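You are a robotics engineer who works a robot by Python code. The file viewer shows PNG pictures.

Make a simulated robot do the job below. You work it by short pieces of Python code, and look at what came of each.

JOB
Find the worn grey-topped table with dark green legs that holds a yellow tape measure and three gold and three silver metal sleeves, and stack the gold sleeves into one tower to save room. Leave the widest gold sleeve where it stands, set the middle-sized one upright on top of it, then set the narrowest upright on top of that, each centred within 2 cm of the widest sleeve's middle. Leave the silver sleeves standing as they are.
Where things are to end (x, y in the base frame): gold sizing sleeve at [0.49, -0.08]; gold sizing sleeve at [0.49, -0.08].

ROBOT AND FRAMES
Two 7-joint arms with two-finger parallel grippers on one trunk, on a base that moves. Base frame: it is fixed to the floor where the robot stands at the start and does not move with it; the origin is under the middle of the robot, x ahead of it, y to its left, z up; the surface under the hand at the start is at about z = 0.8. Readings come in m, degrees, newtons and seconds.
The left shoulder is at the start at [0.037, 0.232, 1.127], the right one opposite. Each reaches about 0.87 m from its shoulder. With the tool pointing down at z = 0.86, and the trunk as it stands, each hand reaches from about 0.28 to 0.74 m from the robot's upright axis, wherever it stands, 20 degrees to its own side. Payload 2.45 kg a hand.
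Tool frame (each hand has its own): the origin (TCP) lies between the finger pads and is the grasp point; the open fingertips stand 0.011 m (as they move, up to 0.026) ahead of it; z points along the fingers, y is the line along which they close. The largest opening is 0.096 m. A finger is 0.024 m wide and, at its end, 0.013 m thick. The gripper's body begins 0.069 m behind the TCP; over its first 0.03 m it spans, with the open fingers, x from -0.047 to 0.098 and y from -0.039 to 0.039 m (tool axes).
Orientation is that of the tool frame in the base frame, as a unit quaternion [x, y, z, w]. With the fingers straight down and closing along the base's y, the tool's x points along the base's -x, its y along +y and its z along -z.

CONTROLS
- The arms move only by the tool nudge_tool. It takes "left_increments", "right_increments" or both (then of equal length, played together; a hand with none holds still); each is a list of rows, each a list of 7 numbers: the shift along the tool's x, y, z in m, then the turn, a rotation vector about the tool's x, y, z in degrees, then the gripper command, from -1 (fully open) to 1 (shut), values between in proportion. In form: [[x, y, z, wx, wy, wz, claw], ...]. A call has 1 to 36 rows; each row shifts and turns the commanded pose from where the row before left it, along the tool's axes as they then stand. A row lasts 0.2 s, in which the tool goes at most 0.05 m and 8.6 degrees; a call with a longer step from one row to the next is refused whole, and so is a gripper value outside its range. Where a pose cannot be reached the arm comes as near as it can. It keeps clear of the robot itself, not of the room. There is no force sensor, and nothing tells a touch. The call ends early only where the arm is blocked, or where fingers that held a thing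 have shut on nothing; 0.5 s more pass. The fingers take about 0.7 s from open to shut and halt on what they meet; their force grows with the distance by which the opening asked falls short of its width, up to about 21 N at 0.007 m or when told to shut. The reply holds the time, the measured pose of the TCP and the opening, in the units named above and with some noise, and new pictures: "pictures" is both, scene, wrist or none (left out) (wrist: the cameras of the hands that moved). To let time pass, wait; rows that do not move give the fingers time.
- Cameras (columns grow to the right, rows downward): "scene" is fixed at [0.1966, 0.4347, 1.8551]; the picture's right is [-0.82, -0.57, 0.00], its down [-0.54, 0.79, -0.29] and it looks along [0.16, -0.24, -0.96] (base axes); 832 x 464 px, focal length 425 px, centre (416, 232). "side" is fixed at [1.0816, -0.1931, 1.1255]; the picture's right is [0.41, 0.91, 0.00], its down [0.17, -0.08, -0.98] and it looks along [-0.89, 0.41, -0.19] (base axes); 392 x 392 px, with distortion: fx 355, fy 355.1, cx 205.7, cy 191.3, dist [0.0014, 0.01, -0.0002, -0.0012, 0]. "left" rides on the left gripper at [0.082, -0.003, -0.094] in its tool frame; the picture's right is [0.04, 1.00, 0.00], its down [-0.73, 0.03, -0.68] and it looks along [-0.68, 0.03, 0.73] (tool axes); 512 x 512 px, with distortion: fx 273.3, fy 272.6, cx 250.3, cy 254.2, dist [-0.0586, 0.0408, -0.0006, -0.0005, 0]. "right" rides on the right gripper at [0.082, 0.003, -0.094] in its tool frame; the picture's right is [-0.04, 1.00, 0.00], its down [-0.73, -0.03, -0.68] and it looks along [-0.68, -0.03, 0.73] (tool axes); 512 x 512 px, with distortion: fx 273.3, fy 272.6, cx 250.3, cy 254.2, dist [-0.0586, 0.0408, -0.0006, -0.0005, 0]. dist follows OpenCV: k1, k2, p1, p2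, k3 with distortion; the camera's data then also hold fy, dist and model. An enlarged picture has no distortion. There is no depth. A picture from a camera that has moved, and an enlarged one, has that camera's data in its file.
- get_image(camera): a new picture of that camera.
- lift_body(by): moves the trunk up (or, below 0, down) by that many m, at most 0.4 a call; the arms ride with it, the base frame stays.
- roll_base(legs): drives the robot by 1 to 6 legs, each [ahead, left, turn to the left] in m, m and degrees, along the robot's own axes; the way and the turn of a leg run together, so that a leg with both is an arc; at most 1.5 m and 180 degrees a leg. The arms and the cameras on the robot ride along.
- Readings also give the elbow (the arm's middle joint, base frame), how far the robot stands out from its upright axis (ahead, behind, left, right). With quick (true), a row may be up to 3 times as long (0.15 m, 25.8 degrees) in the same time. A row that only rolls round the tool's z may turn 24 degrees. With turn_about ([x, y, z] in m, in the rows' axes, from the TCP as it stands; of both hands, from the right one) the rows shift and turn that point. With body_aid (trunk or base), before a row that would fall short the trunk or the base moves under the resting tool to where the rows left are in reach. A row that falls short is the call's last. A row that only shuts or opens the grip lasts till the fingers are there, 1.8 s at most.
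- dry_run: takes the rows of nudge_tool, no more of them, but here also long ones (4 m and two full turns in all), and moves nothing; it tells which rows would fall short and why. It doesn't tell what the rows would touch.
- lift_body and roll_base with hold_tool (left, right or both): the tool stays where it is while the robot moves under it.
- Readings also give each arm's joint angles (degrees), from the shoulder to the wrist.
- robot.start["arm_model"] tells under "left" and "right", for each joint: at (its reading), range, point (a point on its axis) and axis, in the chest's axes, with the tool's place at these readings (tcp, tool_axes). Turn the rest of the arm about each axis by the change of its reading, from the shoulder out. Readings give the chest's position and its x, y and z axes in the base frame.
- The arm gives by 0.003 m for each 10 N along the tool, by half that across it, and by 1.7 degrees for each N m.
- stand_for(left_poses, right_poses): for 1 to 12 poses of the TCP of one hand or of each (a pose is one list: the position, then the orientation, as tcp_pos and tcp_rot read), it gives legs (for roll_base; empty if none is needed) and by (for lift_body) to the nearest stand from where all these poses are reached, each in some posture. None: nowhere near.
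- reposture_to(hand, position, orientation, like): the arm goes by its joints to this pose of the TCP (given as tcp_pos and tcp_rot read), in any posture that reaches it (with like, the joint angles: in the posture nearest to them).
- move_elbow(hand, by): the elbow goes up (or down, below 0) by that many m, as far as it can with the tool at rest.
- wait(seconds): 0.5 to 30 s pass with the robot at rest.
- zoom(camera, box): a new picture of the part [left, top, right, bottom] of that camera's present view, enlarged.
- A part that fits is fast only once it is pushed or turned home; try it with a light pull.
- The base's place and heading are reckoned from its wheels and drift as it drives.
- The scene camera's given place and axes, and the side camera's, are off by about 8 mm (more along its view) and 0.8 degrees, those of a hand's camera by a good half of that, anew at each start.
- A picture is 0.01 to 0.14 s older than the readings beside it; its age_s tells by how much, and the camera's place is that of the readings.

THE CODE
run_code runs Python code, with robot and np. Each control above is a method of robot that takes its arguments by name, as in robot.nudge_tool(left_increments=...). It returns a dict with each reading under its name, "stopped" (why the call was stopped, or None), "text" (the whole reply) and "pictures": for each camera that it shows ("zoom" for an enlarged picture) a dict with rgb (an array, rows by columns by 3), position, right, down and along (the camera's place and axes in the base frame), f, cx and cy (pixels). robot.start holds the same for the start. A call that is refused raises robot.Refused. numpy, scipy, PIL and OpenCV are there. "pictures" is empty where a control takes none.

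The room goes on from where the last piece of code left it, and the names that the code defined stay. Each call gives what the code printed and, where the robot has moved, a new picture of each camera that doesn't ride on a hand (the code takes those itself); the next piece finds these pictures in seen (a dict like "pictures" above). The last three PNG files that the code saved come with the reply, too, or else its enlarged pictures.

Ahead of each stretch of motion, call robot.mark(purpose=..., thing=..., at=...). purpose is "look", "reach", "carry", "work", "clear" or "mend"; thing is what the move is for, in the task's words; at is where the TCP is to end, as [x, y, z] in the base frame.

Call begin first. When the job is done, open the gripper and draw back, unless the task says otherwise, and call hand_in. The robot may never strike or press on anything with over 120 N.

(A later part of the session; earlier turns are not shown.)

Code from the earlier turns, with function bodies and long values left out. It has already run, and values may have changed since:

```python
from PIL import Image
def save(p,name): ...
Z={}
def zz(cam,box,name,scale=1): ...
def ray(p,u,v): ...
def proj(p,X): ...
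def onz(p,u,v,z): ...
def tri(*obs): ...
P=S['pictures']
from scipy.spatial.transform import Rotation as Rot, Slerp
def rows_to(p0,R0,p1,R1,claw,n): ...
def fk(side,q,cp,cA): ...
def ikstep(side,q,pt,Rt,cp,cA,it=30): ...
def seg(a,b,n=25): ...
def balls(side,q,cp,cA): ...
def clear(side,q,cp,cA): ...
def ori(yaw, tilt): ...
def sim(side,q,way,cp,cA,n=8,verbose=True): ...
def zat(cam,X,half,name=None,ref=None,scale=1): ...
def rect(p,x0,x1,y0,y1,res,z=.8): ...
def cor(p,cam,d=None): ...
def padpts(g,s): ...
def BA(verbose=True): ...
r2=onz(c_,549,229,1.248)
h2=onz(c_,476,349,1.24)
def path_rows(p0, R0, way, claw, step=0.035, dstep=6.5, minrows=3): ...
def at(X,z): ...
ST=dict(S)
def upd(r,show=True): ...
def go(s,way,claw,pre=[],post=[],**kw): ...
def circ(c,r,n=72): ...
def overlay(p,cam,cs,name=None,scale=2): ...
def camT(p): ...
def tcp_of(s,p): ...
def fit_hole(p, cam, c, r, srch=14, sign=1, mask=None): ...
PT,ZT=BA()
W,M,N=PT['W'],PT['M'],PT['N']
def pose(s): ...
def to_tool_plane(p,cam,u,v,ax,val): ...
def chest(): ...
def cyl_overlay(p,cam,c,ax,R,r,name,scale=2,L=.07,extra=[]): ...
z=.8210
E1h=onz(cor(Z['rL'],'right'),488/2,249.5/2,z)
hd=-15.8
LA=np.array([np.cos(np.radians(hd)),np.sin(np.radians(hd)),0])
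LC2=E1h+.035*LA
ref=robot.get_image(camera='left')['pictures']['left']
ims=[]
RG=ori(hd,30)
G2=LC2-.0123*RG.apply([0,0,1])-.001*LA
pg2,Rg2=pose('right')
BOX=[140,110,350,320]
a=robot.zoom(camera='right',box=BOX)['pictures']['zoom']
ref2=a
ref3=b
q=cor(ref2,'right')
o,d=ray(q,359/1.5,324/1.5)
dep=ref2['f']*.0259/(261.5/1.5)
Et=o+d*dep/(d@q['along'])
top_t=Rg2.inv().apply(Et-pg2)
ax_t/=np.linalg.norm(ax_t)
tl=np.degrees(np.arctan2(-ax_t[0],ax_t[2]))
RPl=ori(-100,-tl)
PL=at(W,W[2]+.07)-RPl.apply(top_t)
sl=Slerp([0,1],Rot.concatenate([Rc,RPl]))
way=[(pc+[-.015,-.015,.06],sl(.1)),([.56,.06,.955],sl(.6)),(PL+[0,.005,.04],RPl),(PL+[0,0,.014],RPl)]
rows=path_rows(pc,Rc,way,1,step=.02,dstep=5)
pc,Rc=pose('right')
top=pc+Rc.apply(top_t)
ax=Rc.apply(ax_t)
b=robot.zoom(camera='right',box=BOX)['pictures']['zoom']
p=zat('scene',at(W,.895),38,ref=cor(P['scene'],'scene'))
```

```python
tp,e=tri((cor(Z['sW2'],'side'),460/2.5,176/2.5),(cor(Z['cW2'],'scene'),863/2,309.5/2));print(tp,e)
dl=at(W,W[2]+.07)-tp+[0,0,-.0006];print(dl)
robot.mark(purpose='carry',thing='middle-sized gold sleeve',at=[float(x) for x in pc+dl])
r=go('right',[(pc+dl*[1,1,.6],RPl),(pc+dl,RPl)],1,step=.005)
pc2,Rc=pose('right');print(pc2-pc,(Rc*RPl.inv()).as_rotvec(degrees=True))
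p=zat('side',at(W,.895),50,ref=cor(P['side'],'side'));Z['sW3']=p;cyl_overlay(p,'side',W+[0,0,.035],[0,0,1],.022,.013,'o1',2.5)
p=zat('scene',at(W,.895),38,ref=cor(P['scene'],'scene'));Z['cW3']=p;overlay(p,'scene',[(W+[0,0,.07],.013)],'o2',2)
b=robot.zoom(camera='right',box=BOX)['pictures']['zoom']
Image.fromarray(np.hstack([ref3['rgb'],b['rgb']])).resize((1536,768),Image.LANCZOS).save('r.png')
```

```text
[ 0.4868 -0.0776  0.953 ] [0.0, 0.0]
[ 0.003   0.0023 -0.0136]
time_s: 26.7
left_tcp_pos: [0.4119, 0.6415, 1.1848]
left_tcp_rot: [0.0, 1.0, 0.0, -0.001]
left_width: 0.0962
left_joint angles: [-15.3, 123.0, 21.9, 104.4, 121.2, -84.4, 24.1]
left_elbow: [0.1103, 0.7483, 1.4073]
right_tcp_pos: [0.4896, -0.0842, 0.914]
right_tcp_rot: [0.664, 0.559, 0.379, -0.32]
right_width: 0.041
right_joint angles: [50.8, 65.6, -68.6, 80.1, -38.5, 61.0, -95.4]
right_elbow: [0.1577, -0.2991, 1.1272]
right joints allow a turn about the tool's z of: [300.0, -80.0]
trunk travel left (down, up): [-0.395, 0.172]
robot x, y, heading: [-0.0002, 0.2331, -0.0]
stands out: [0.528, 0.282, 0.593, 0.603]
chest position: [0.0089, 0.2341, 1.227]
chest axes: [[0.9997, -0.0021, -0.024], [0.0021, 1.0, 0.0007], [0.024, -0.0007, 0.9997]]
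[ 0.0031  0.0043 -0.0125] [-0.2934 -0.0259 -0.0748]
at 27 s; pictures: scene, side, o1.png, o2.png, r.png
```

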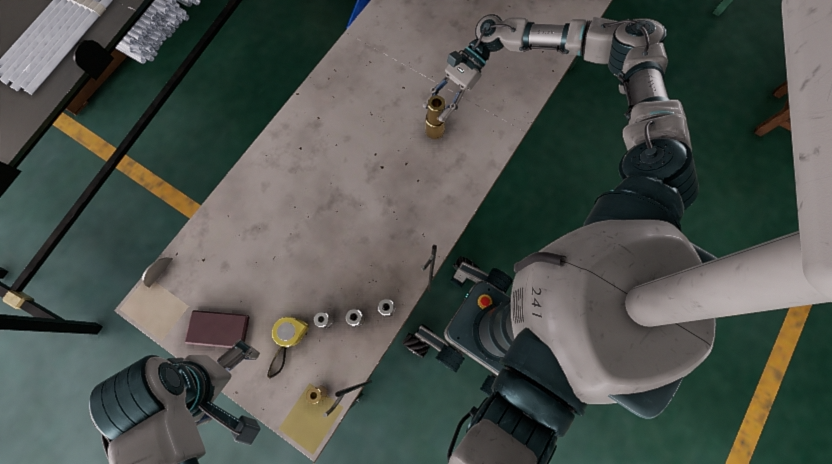

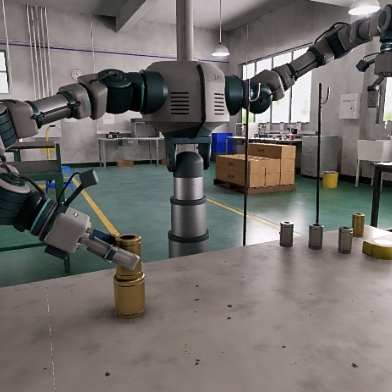

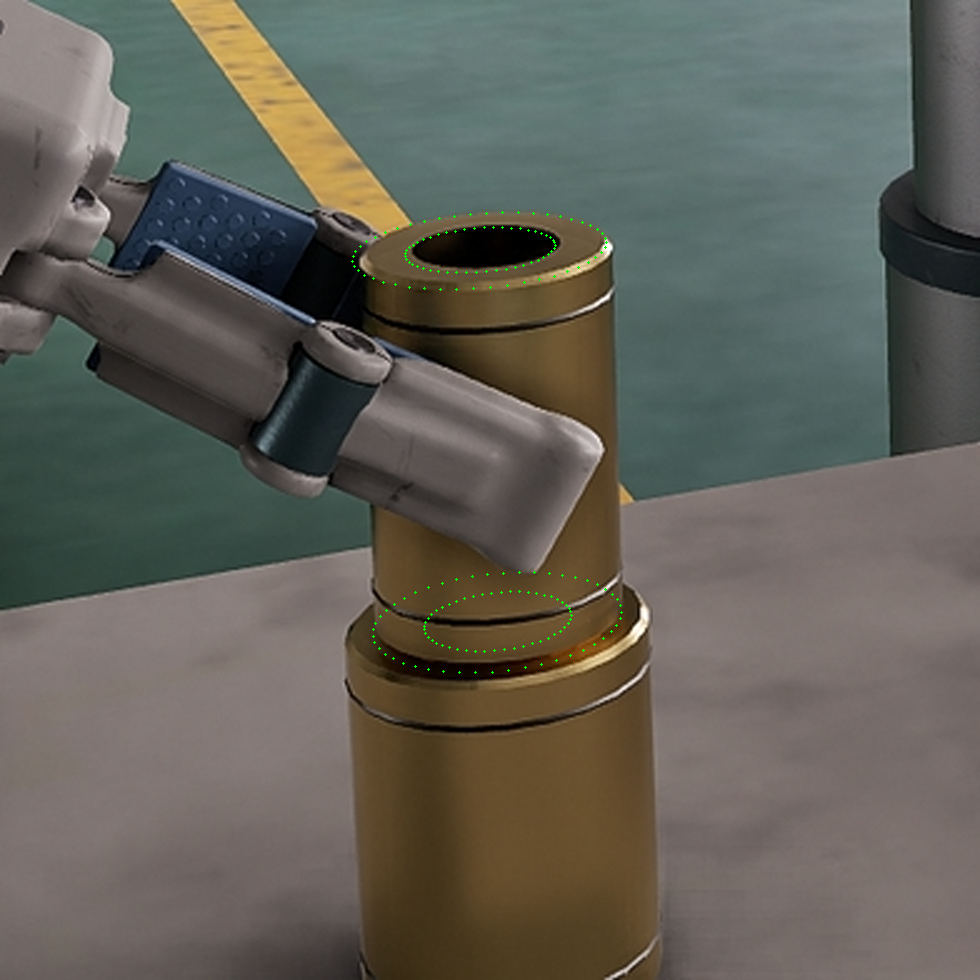

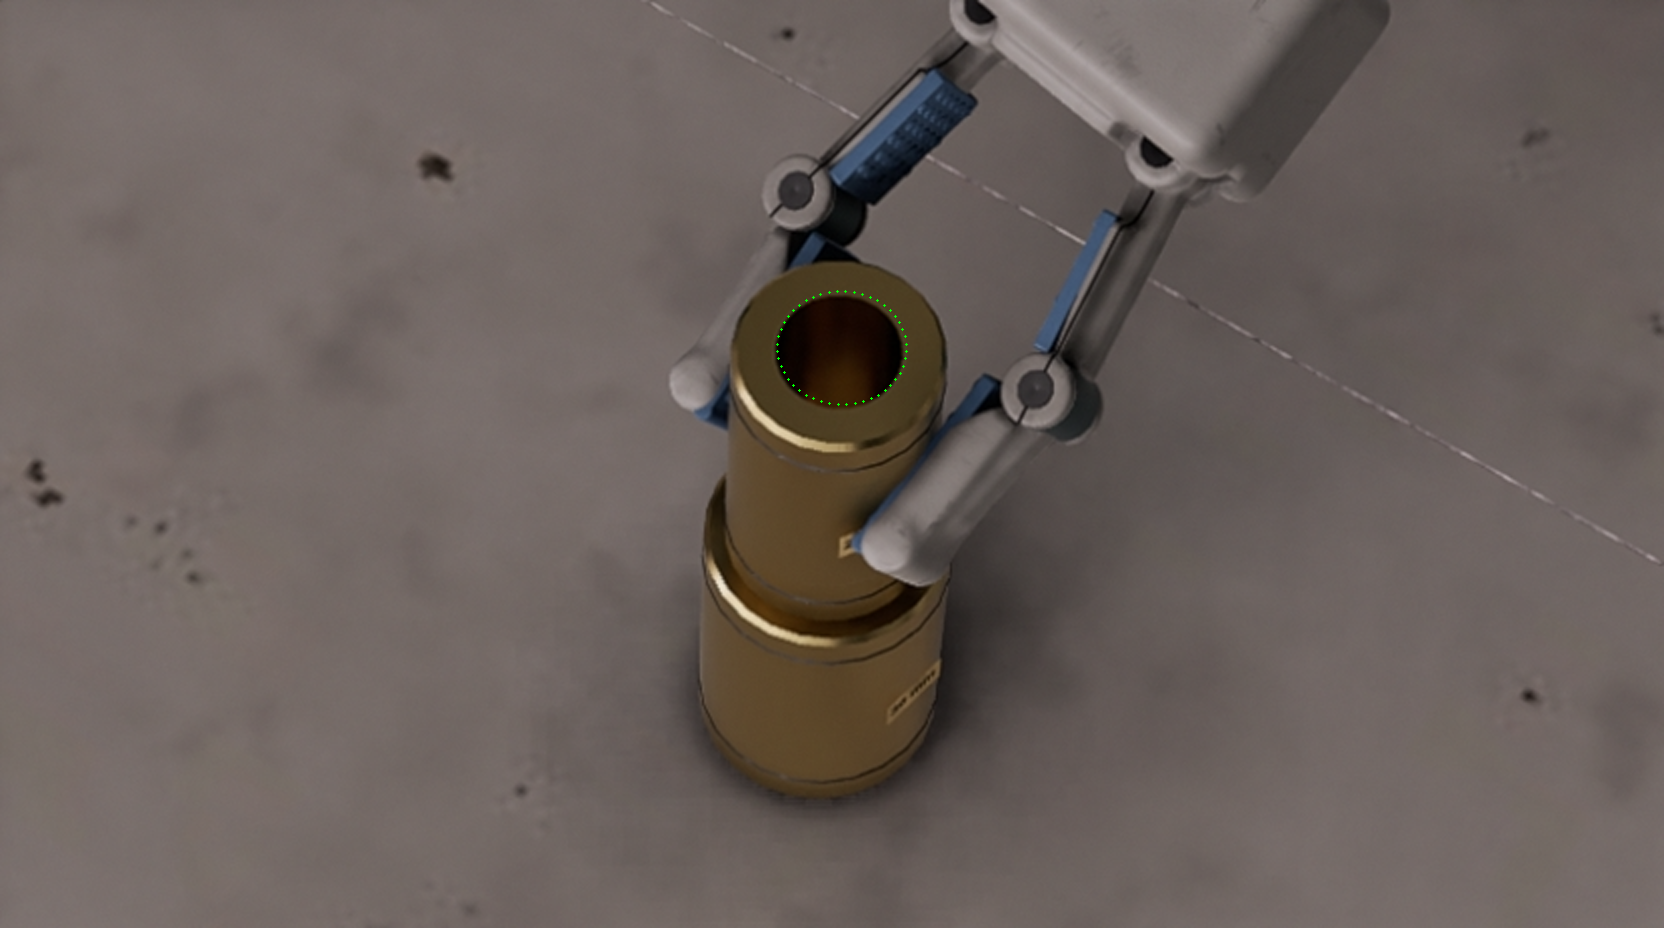

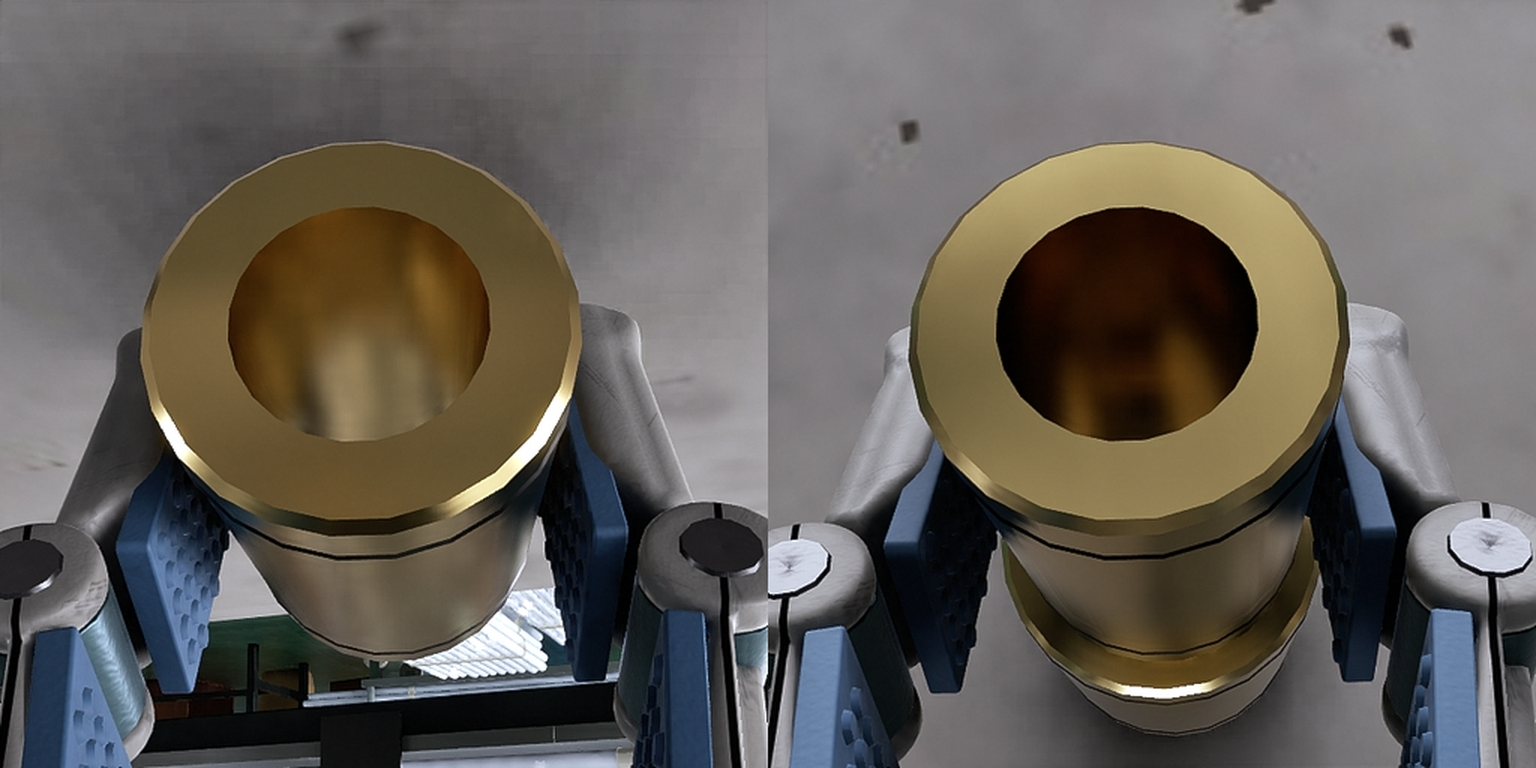

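```python
pc,Rc=pose('right');zt=Rc.apply([0,0,1])
end=pc-.11*zt+[0,0,.03]
robot.mark(purpose='clear',thing='middle-sized gold sleeve',at=[float(x) for x in end])
r=go('right',[(pc-.05*zt,Rc),(end,Rc)],-1,pre=[[0,0,0,0,0,0,-1]],step=.03)
p=zat('side',at(W,.895),50,ref=cor(P['side'],'side'));Z['sW4']=p;cyl_overlay(p,'side',W+[0,0,.035],[0,0,1],.022,.013,'o1',2)
p=zat('scene',at(W,.895),38,ref=cor(P['scene'],'scene'));Z['cW4']=p;overlay(p,'scene',[(W+[0,0,.07],.013)],'o2',2)
def top_of(ps,pc_,guess,r):
    a=fit_hole(ps,'side',guess,r,srch=5);b=fit_hole(pc_,'scene',guess,r,srch=6)
    return tri((cor(ps,'side'),*a[3]),(cor(pc_,'scene'),*b[3])),a[1],b[1]
t_=top_of(Z['sW4'],Z['cW4'],W+[0,0,.07],.013);print(t_);MT=t_[0][0]
print(top_of(Z['h'],Z['a'],W,.018))
```

```text
time_s: 29.2
left_tcp_pos: [0.4115, 0.6417, 1.1848]
left_tcp_rot: [0.0, 1.0, 0.0, -0.001]
left_width: 0.0962
left_joint angles: [-15.5, 123.1, 21.9, 104.3, 121.2, -84.4, 24.0]
left_elbow: [0.112, 0.747, 1.4085]
right_tcp_pos: [0.4706, -0.1772, 0.9983]
right_tcp_rot: [0.664, 0.558, 0.379, -0.321]
right_width: 0.0958
right_joint angles: [57.1, 74.6, -66.7, 75.7, -34.8, 75.8, -95.2]
right_elbow: [0.1274, -0.3211, 1.1722]
right joints allow a turn about the tool's z of: [270.0, -80.0]
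trunk travel left (down, up): [-0.395, 0.172]
robot x, y, heading: [-0.0003, 0.2331, -0.0]
stands out: [0.536, 0.282, 0.593, 0.645]
chest position: [0.0059, 0.2347, 1.2266]
chest axes: [[0.9997, -0.0021, -0.0233], [0.0021, 1.0, 0.0006], [0.0233, -0.0006, 0.9997]]
((array([ 0.4901, -0.0748,  0.9403]), [0.0002, 0.0002]), np.float64(0.012472067836618292), np.float64(0.012634280413364752))
((array([ 0.4899, -0.0753,  0.8704]), [0.0001, 0.0001]), np.float64(0.017729669445501976), np.float64(0.017576614841971105))
at 29 s; pictures: scene, side, o1.png, o2.png
```

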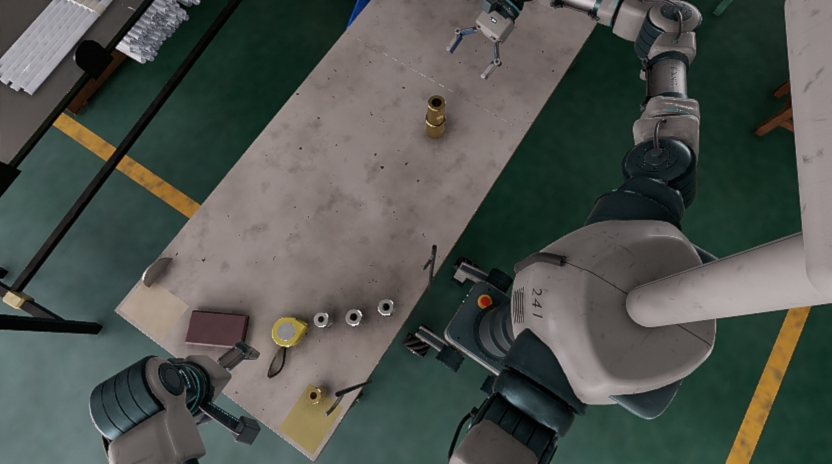

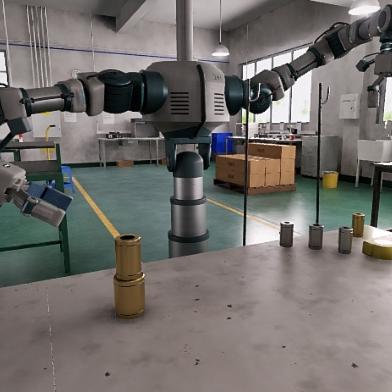

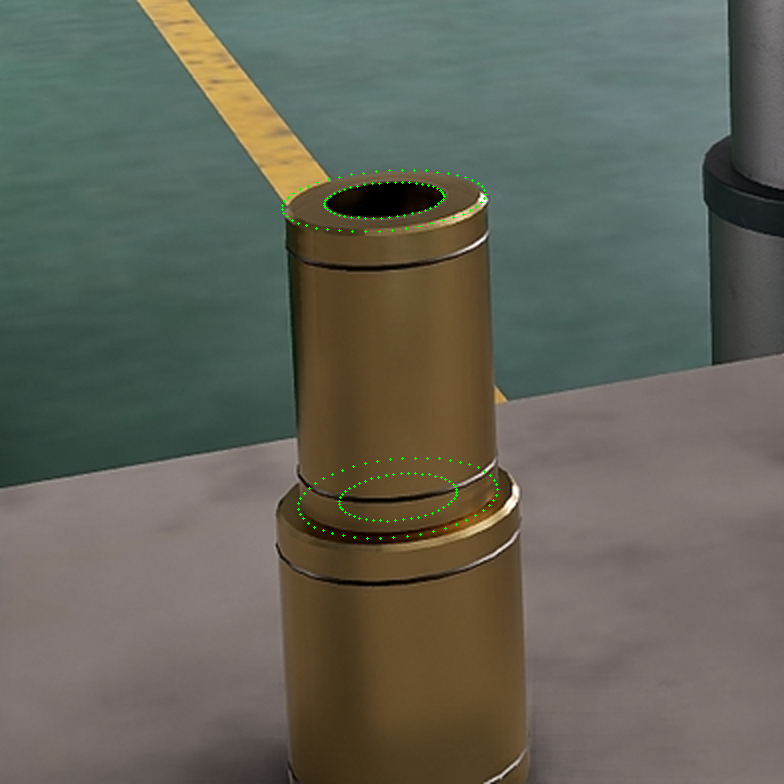

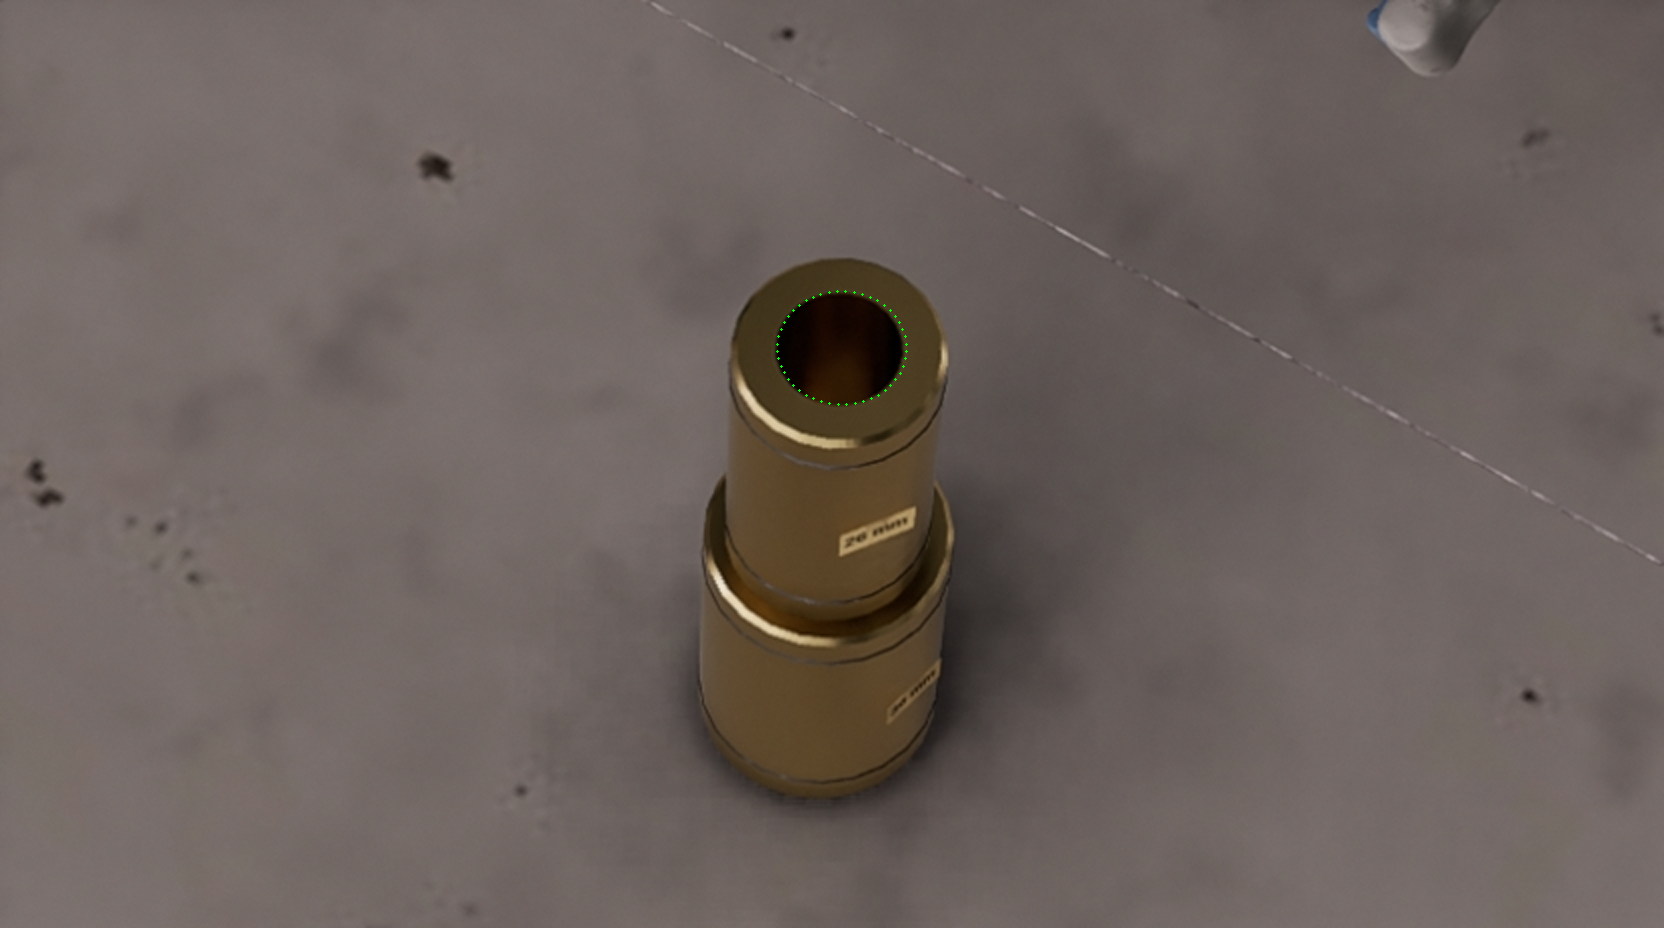

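```python
cp,cA=chest();pl,Rl=pose('left')
# rod 2 is now seen by both fixed cameras
a=zat('side',[.256,.56,1.22],30,'o1',ref=cor(P['side'],'side'),scale=2)
print(proj(cor(a,'side'),np.array([r2,h2]))*2)
N=np.array([.3354,.6462,.869]);G3=at(N,.849)
for yaw in(-20,-45,-75):
    R=ori(yaw,0);print(yaw)
    way=[([.36,.66,1.02],R),(at(N,.925),R),(G3,R),(G3+[0.005,.005,.08],R),([.45,.62,1.10],R)]
    q=sim('left',ST['left_joint angles'],way,cp,cA)
    print(robot.dry_run(left_increments=path_rows(pl,Rl,way,-1,step=.04,dstep=8))['text'])
    if yaw==-20:q20=q
for yb,dz in[(-.05,.16),(-.15,.16),(-.25,.16),(-.25,.08),(-.35,.0)]:
    c2=cp+[0,yb-.233,dz]
    print(yb,dz,'ride',min(clear('left',q20,cp+np.array([0,(yb-.233)*t,dz]),cA) for t in np.linspace(0,1,30)))
    sim('left',q20,[(at(W,1.04),ori(-20,0)),(at(W,.99),ori(-20,0))],c2,cA)
```

```text
[[361.8092 272.0464]
 [468.3993 315.6424]]
-20
   [0.36 0.66 1.02] [-18. 106.   9. 119.  99. -73.  11.] el [0.08 0.79 1.31] (0.054, 'cam-r2') err 0.000
   [0.335 0.646 0.925] [-33. 106.   8. 122.  87. -60.  19.] el [0.1  0.79 1.29] (0.053, 'fore-r2') err 0.000
   [0.335 0.646 0.849] [-55. 113.  14. 116.  82. -45.  24.] el [0.15 0.78 1.28] (0.055, 'fing-r2') err 0.000
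   [0.34  0.651 0.929] [-33. 106.   9. 121.  88. -60.  17.] el [0.1  0.79 1.29] (0.056, 'fing-r2') err 0.000
   [0.45 0.62 1.1 ] [-34. 125.  28. 102. 116. -73.   7.] el [0.16 0.74 1.39] (0.059, 'fore-r2') err 0.000
every row is in reach
-45
   [0.36 0.66 1.02] [-19. 104.  12. 119.  97. -76. -13.] el [0.08 0.8  1.3 ] (0.06, 'cam-r2') err 0.000
   [0.335 0.646 0.925] [-34. 104.  10. 122.  86. -61.  -6.] el [0.1  0.8  1.28] (0.05, 'fing-r2') err 0.000
   [0.335 0.646 0.849] [-55. 112.  15. 116.  81. -46.  -1.] el [0.15 0.78 1.28] (0.05, 'fing-r2') err 0.000
   [0.34  0.651 0.929] [-34. 104.  10. 121.  87. -62.  -8.] el [0.1  0.8  1.29] (0.051, 'fing-r2') err 0.000
   [0.45 0.62 1.1 ] [-34. 124.  29. 102. 116. -74. -17.] el [0.16 0.74 1.38] (0.059, 'fore-r2') err 0.000
every row is in reach
-75
   [0.36 0.66 1.02] [-22. 102.  15. 119.  96. -78. -43.] el [0.08 0.8  1.29] (0.064, 'cam-r2') err 0.000
   [0.335 0.646 0.925] [-36. 103.  12. 122.  86. -63. -37.] el [0.1  0.8  1.28] (0.054, 'fore-r2') err 0.000
   [0.335 0.646 0.849] [-56. 111.  16. 116.  81. -47. -32.] el [0.15 0.78 1.28] (0.056, 'fore-r2') err 0.000
   [0.34  0.651 0.929] [-35. 103.  12. 121.  87. -63. -38.] el [0.1  0.8  1.28] (0.058, 'fore-r2') err 0.000
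   [0.45 0.62 1.1 ] [-35. 124.  30. 102. 115. -75. -47.] el [0.16 0.74 1.38] (0.06, 'fore-r2') err 0.000
every row is in reach
-0.05 0.16 ride (0.123, 'cam-r2')
   [ 0.49  -0.075  1.04 ] [-63. 145.  48. 117.  96. -42.  54.] el [0.3  0.36 1.5 ] (0.102, 'cam-r1') err 0.192
   [ 0.49  -0.075  0.99 ] [-63. 145.  43. 118.  94. -37.  53.] el [0.3  0.36 1.49] (0.139, 'fore-r1') err 0.217
-0.15 0.16 ride (0.12, 'cam-r1')
   [ 0.49  -0.075  1.04 ] [-65. 146.  44. 112.  97. -44.  48.] el [0.3  0.26 1.49] (0.124, 'cam-r1') err 0.117
   [ 0.49  -0.075  0.99 ] [-65. 146.  38. 113.  94. -38.  49.] el [0.3  0.26 1.49] (0.169, 'el-r1') err 0.146
-0.25 0.16 ride (0.12, 'cam-r1')
   [ 0.49  -0.075  1.04 ] [-65. 144.  38. 107. 100. -44.  39.] el [0.3  0.16 1.48] (0.179, 'cam-r1') err 0.062
   [ 0.49  -0.075  0.99 ] [-65. 144.  32. 109.  97. -37.  40.] el [0.3  0.17 1.48] (0.194, 'el-r1') err 0.093
-0.25 0.08 ride (0.078, 'cam-r1')
   [ 0.49  -0.075  1.04 ] [-66. 147.  48. 101. 105. -58.  37.] el [0.31 0.15 1.41] (0.146, 'el-r1') err 0.011
   [ 0.49  -0.075  0.99 ] [-66. 147.  41. 104. 103. -49.  38.] el [0.31 0.15 1.4 ] (0.142, 'el-r1') err 0.035
-0.35 0.0 ride (0.063, 'fore-r1')
   [ 0.49  -0.075  1.04 ] [-49. 141.  35. 100. 119. -61.  19.] el [0.25 0.08 1.39] (0.148, 'el-r1') err 0.000
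   [ 0.49  -0.075  0.99 ] [-54. 142.  33. 100. 116. -55.  21.] el [0.27 0.08 1.37] (0.175, 'el-r1') err 0.000
at 29 s; pictures: scene, side, o1.png
```

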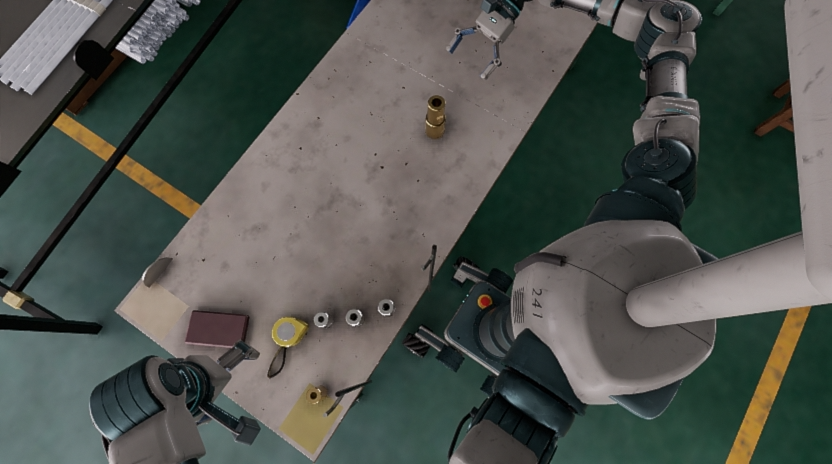

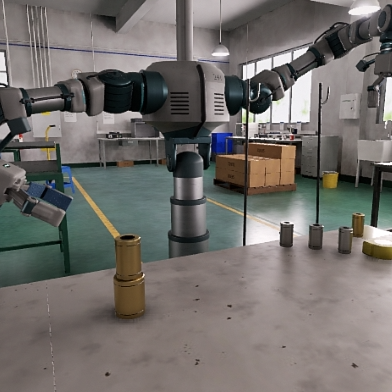

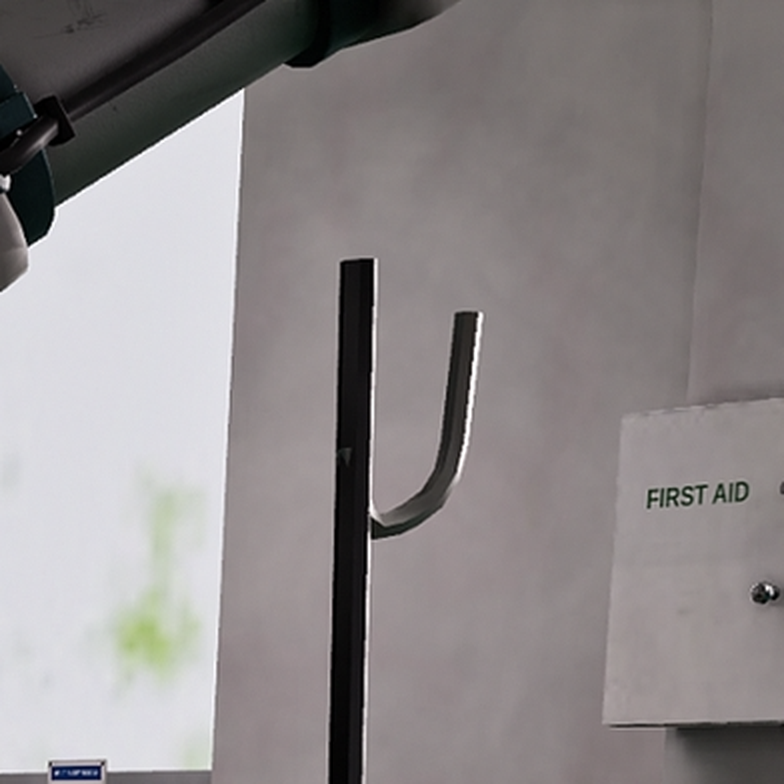

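```python
way=[([.44,-.15,1.09],ori(-95,-35)),([.41,-.03,1.16],ori(-85,0))]
sim('right',ST['right_joint angles'],way,*chest())
robot.mark(purpose='clear',thing='middle-sized gold sleeve',at=[.41,-.03,1.16])
r=go('right',way,-1)
Image.fromarray(robot.get_image(camera='right')['pictures']['right']['rgb'][::-1,::-1]).resize((1024,1024),Image.LANCZOS).save('r.png')
```

```text
[ 0.44 -0.15  1.09] [ 74.  77. -65.  95. -61.  86. -67.] el [ 0.12 -0.33  1.21] (0.327, 'up-r1') err 0.000
   [ 0.41 -0.03  1.16] [ 93.  56. -68. 113. -79. 112. -35.] el [ 0.24 -0.27  1.25] (0.249, 'cam-r1') err 0.000
time_s: 32.8
left_tcp_pos: [0.4125, 0.6438, 1.1846]
left_tcp_rot: [0.0, 1.0, -0.001, -0.001]
left_width: 0.0962
left_joint angles: [-15.5, 123.0, 21.8, 104.4, 121.1, -84.2, 24.1]
left_elbow: [0.1092, 0.7499, 1.409]
right_tcp_pos: [0.4094, -0.0294, 1.1573]
right_tcp_rot: [0.676, 0.737, -0.001, 0.0]
right_width: 0.0958
right_joint angles: [95.8, 57.4, -71.3, 114.8, -77.8, 109.4, -35.2]
right_elbow: [0.2322, -0.2724, 1.2524]
right joints allow a turn about the tool's z of: [210.0, -130.0]
trunk travel left (down, up): [-0.395, 0.172]
robot x, y, heading: [-0.0002, 0.2331, -0.0]
stands out: [0.48, 0.282, 0.595, 0.58]
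chest position: [0.0081, 0.2356, 1.229]
chest axes: [[0.9997, -0.002, -0.023], [0.002, 1.0, -0.0006], [0.023, 0.0005, 0.9997]]
at 33 s; pictures: scene, side, r.png
```

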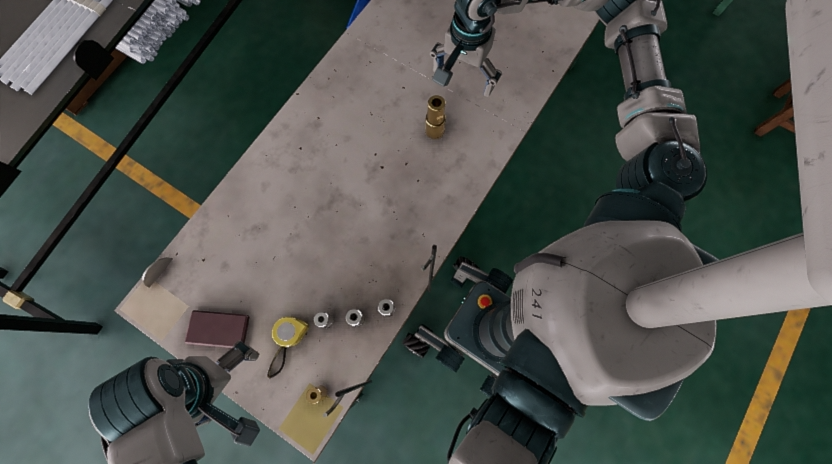

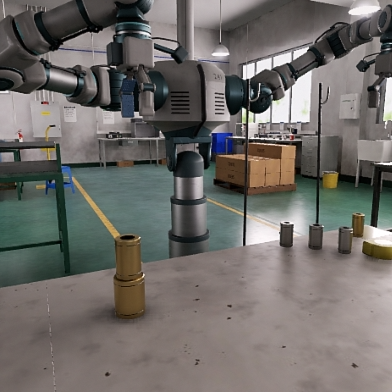

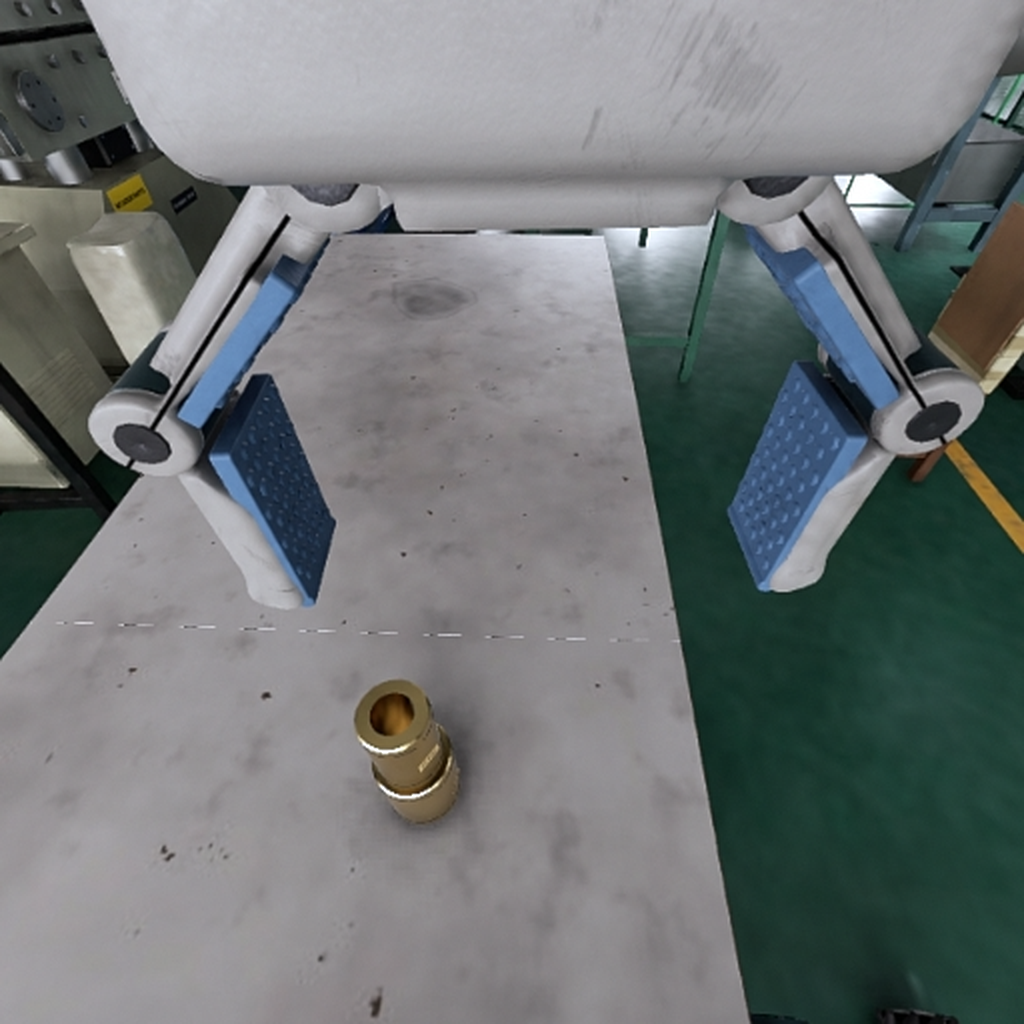

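```python
RN=ori(-30,0)
robot.mark(purpose='reach',thing='narrowest gold sleeve',at=[float(x) for x in G3])
r=go('left',[([.365,.66,1.02],RN),(at(N,.925),RN)],-.55,step=.03)
print(clear('left',ST['left_joint angles'],*chest()))
pl,Rl=pose('left');print(pl)
sim('left',ST['left_joint angles'],[(G3,RN)],*chest())
p=zat('left',at(N,.85),75,ref=cor(robot.get_image(camera='left')['pictures']['left'],'left'));Z['lN']=p
f=fit_hole(p,'left',N,.0067,srch=16);print(f)
overlay(p,'left',[(N,.007),(N,.016),(at(N,ZT),.016)],'o1');
save(robot.get_image(camera='left')['pictures']['left'],'l.png')
```

```text
time_s: 36.1
left_tcp_pos: [0.3344, 0.6492, 0.929]
left_tcp_rot: [0.258, 0.966, -0.001, 0.0]
left_width: 0.0739
left_joint angles: [-30.2, 103.7, 6.8, 123.1, 86.2, -62.4, 8.8]
left_elbow: [0.0945, 0.799, 1.2893]
right_tcp_pos: [0.4094, -0.029, 1.1574]
right_tcp_rot: [0.676, 0.737, -0.002, 0.001]
right_width: 0.0958
right_joint angles: [95.8, 57.3, -71.3, 114.7, -77.9, 109.4, -35.3]
right_elbow: [0.2322, -0.2724, 1.2524]
left joints allow a turn about the tool's z of: [180.0, -160.0]
trunk travel left (down, up): [-0.395, 0.172]
robot x, y, heading: [-0.0002, 0.2331, -0.0]
stands out: [0.48, 0.283, 0.643, 0.579]
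chest position: [0.0077, 0.236, 1.229]
chest axes: [[0.9997, -0.0021, -0.0227], [0.0021, 1.0, -0.0008], [0.0227, 0.0008, 0.9997]]
(0.049, 'fing-r2')
[0.3343 0.6459 0.9285]
   [0.335 0.646 0.849] [-56. 112.  15. 116.  81. -45.  14.] el [0.16 0.78 1.28] (0.05, 'fing-r2') err 0.000
(array([0.3343, 0.6473, 0.869 ]), np.float64(0.007702776200680027), np.float64(4.4914313233510375e-05), array([260.4664, 300.4167]))
at 36 s; pictures: scene, side, o1.png, l.png
```

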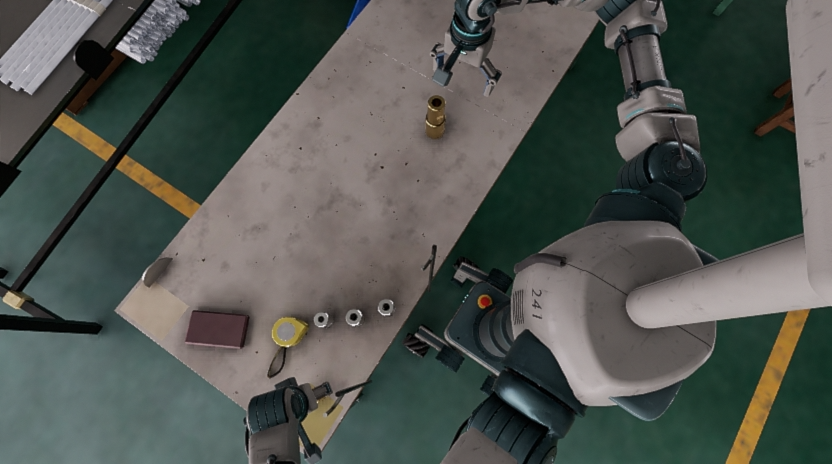

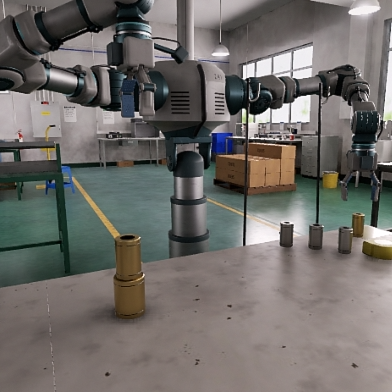

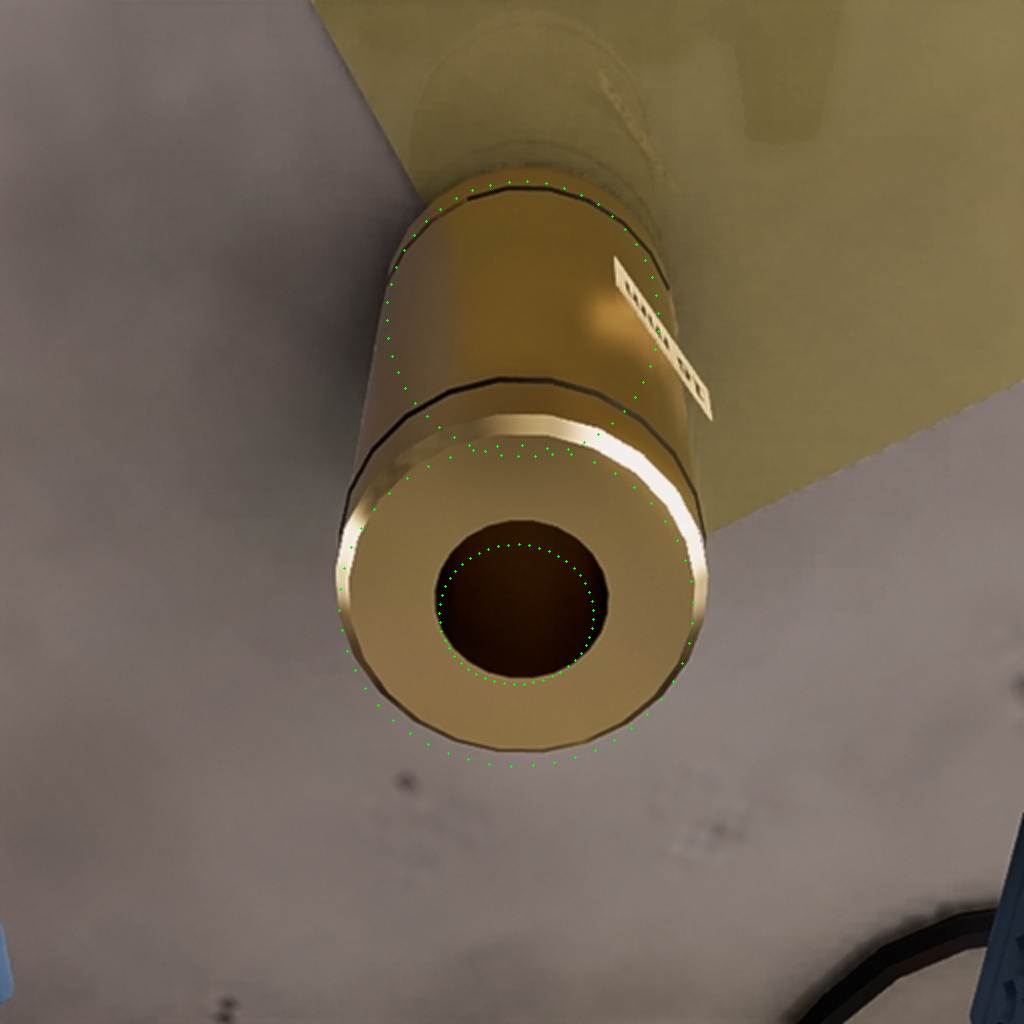

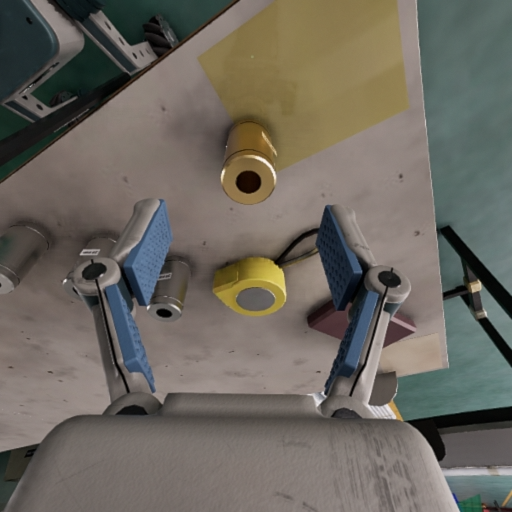

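```python
G3=np.array([.3346,.6471,.847])
robot.mark(purpose='reach',thing='narrowest gold sleeve',at=[float(x) for x in G3])
r=go('left',[(G3,RN)],-.55,post=[[0,0,0,0,0,0,1],[0,0,0,0,0,0,1]],step=.022)
pg3,Rg3=pose('left');print(pg3,(Rg3*RN.inv()).as_rotvec(degrees=True))
ref4=robot.zoom(camera='left',box=[140,130,360,350])['pictures']['zoom']
f=fit_hole(ref4,'left',at(G3,.869),.0078,srch=14);print(f)
overlay(ref4,'left',[(f[0],.008),(f[0],.017),(f[0]-[0,0,.07],.017)],'o1');
zat('side',at(N,.86),33,'o2',ref=cor(P['side'],'side'),scale=2);
cp,cA=chest()
way=[(pg3+[0.003,.003,.07],Rg3),([.40,.655,1.04],Rg3),([.49,.60,1.11],Rg3)]
q=sim('left',ST['left_joint angles'],way,cp,cA)
for dy in(-.58,-.62,-.66):
    print(dy,'ride',min(clear('left',q,cp+np.array([0,dy*t,0]),cA) for t in np.linspace(0,1,40)))
    sim('left',q,[(at(W,1.04),Rg3),(at(W,.987),Rg3)],cp+[0,dy,0],cA)
```

```text
time_s: 38.6
left_tcp_pos: [0.334, 0.6507, 0.8459]
left_tcp_rot: [0.258, 0.966, 0.0, 0.001]
left_width: 0.0336
left_joint angles: [-54.0, 111.2, 13.4, 117.2, 79.8, -45.9, 14.5]
left_elbow: [0.1518, 0.7825, 1.2816]
right_tcp_pos: [0.4093, -0.0293, 1.157]
right_tcp_rot: [0.676, 0.737, -0.002, 0.001]
right_width: 0.0958
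right_joint angles: [95.8, 57.4, -71.3, 114.8, -77.9, 109.4, -35.3]
right_elbow: [0.2322, -0.2722, 1.2552]
left joints allow a turn about the tool's z of: [190.0, -160.0]
trunk travel left (down, up): [-0.395, 0.172]
robot x, y, heading: [-0.0003, 0.2331, -0.0]
stands out: [0.48, 0.282, 0.63, 0.579]
chest position: [0.008, 0.2359, 1.229]
chest axes: [[0.9997, -0.0021, -0.023], [0.0021, 1.0, -0.0008], [0.023, 0.0007, 0.9997]]
[0.3328 0.6472 0.8465] [ 0.0034 -0.0996 -0.0049]
(array([0.3331, 0.6468, 0.869 ]), np.float64(0.007594532223367785), np.float64(5.068593366070774e-05), array([240.1295, 368.1182]))
   [0.336 0.65  0.917] [-35. 106.   8. 121.  86. -59.   9.] el [0.11 0.79 1.29] (0.051, 'fing-r2') err 0.000
   [0.4   0.655 1.04 ] [-28. 114.  18. 112. 105. -70.  -1.] el [0.12 0.78 1.35] (0.059, 'fore-r2') err 0.000
   [0.49 0.6  1.11] [-40. 132.  32.  95. 121. -72.  -4.] el [0.2  0.71 1.4 ] (0.09, 'fore-r2') err 0.000
-0.58 ride (0.079, 'el-r2')
   [ 0.49  -0.075  1.04 ] [-49. 142.  34. 101. 119. -60.  10.] el [0.26 0.08 1.39] (0.159, 'el-r1') err 0.000
   [ 0.49  -0.075  0.987] [-54. 143.  32. 101. 116. -54.  11.] el [0.27 0.08 1.37] (0.177, 'el-r1') err 0.000
-0.62 ride (0.079, 'el-r2')
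   [ 0.49  -0.075  1.04 ] [-48. 137.  32. 100. 118. -61.   5.] el [0.24 0.07 1.39] (0.188, 'el-r1') err 0.000
   [ 0.49  -0.075  0.987] [-54. 138.  31. 100. 115. -55.   6.] el [0.26 0.06 1.36] (0.188, 'el-r1') err 0.000
-0.66 ride (0.08, 'el-r2')
   [ 0.49  -0.075  1.04 ] [-47. 133.  30.  98. 117. -63.  -0.] el [0.22 0.04 1.38] (0.211, 'el-r1') err 0.000
   [ 0.49  -0.075  0.987] [-53. 134.  29.  97. 114. -57.   1.] el [0.24 0.04 1.36] (0.204, 'el-r1') err 0.000
at 39 s; pictures: scene, side, o1.png, o2.png
```

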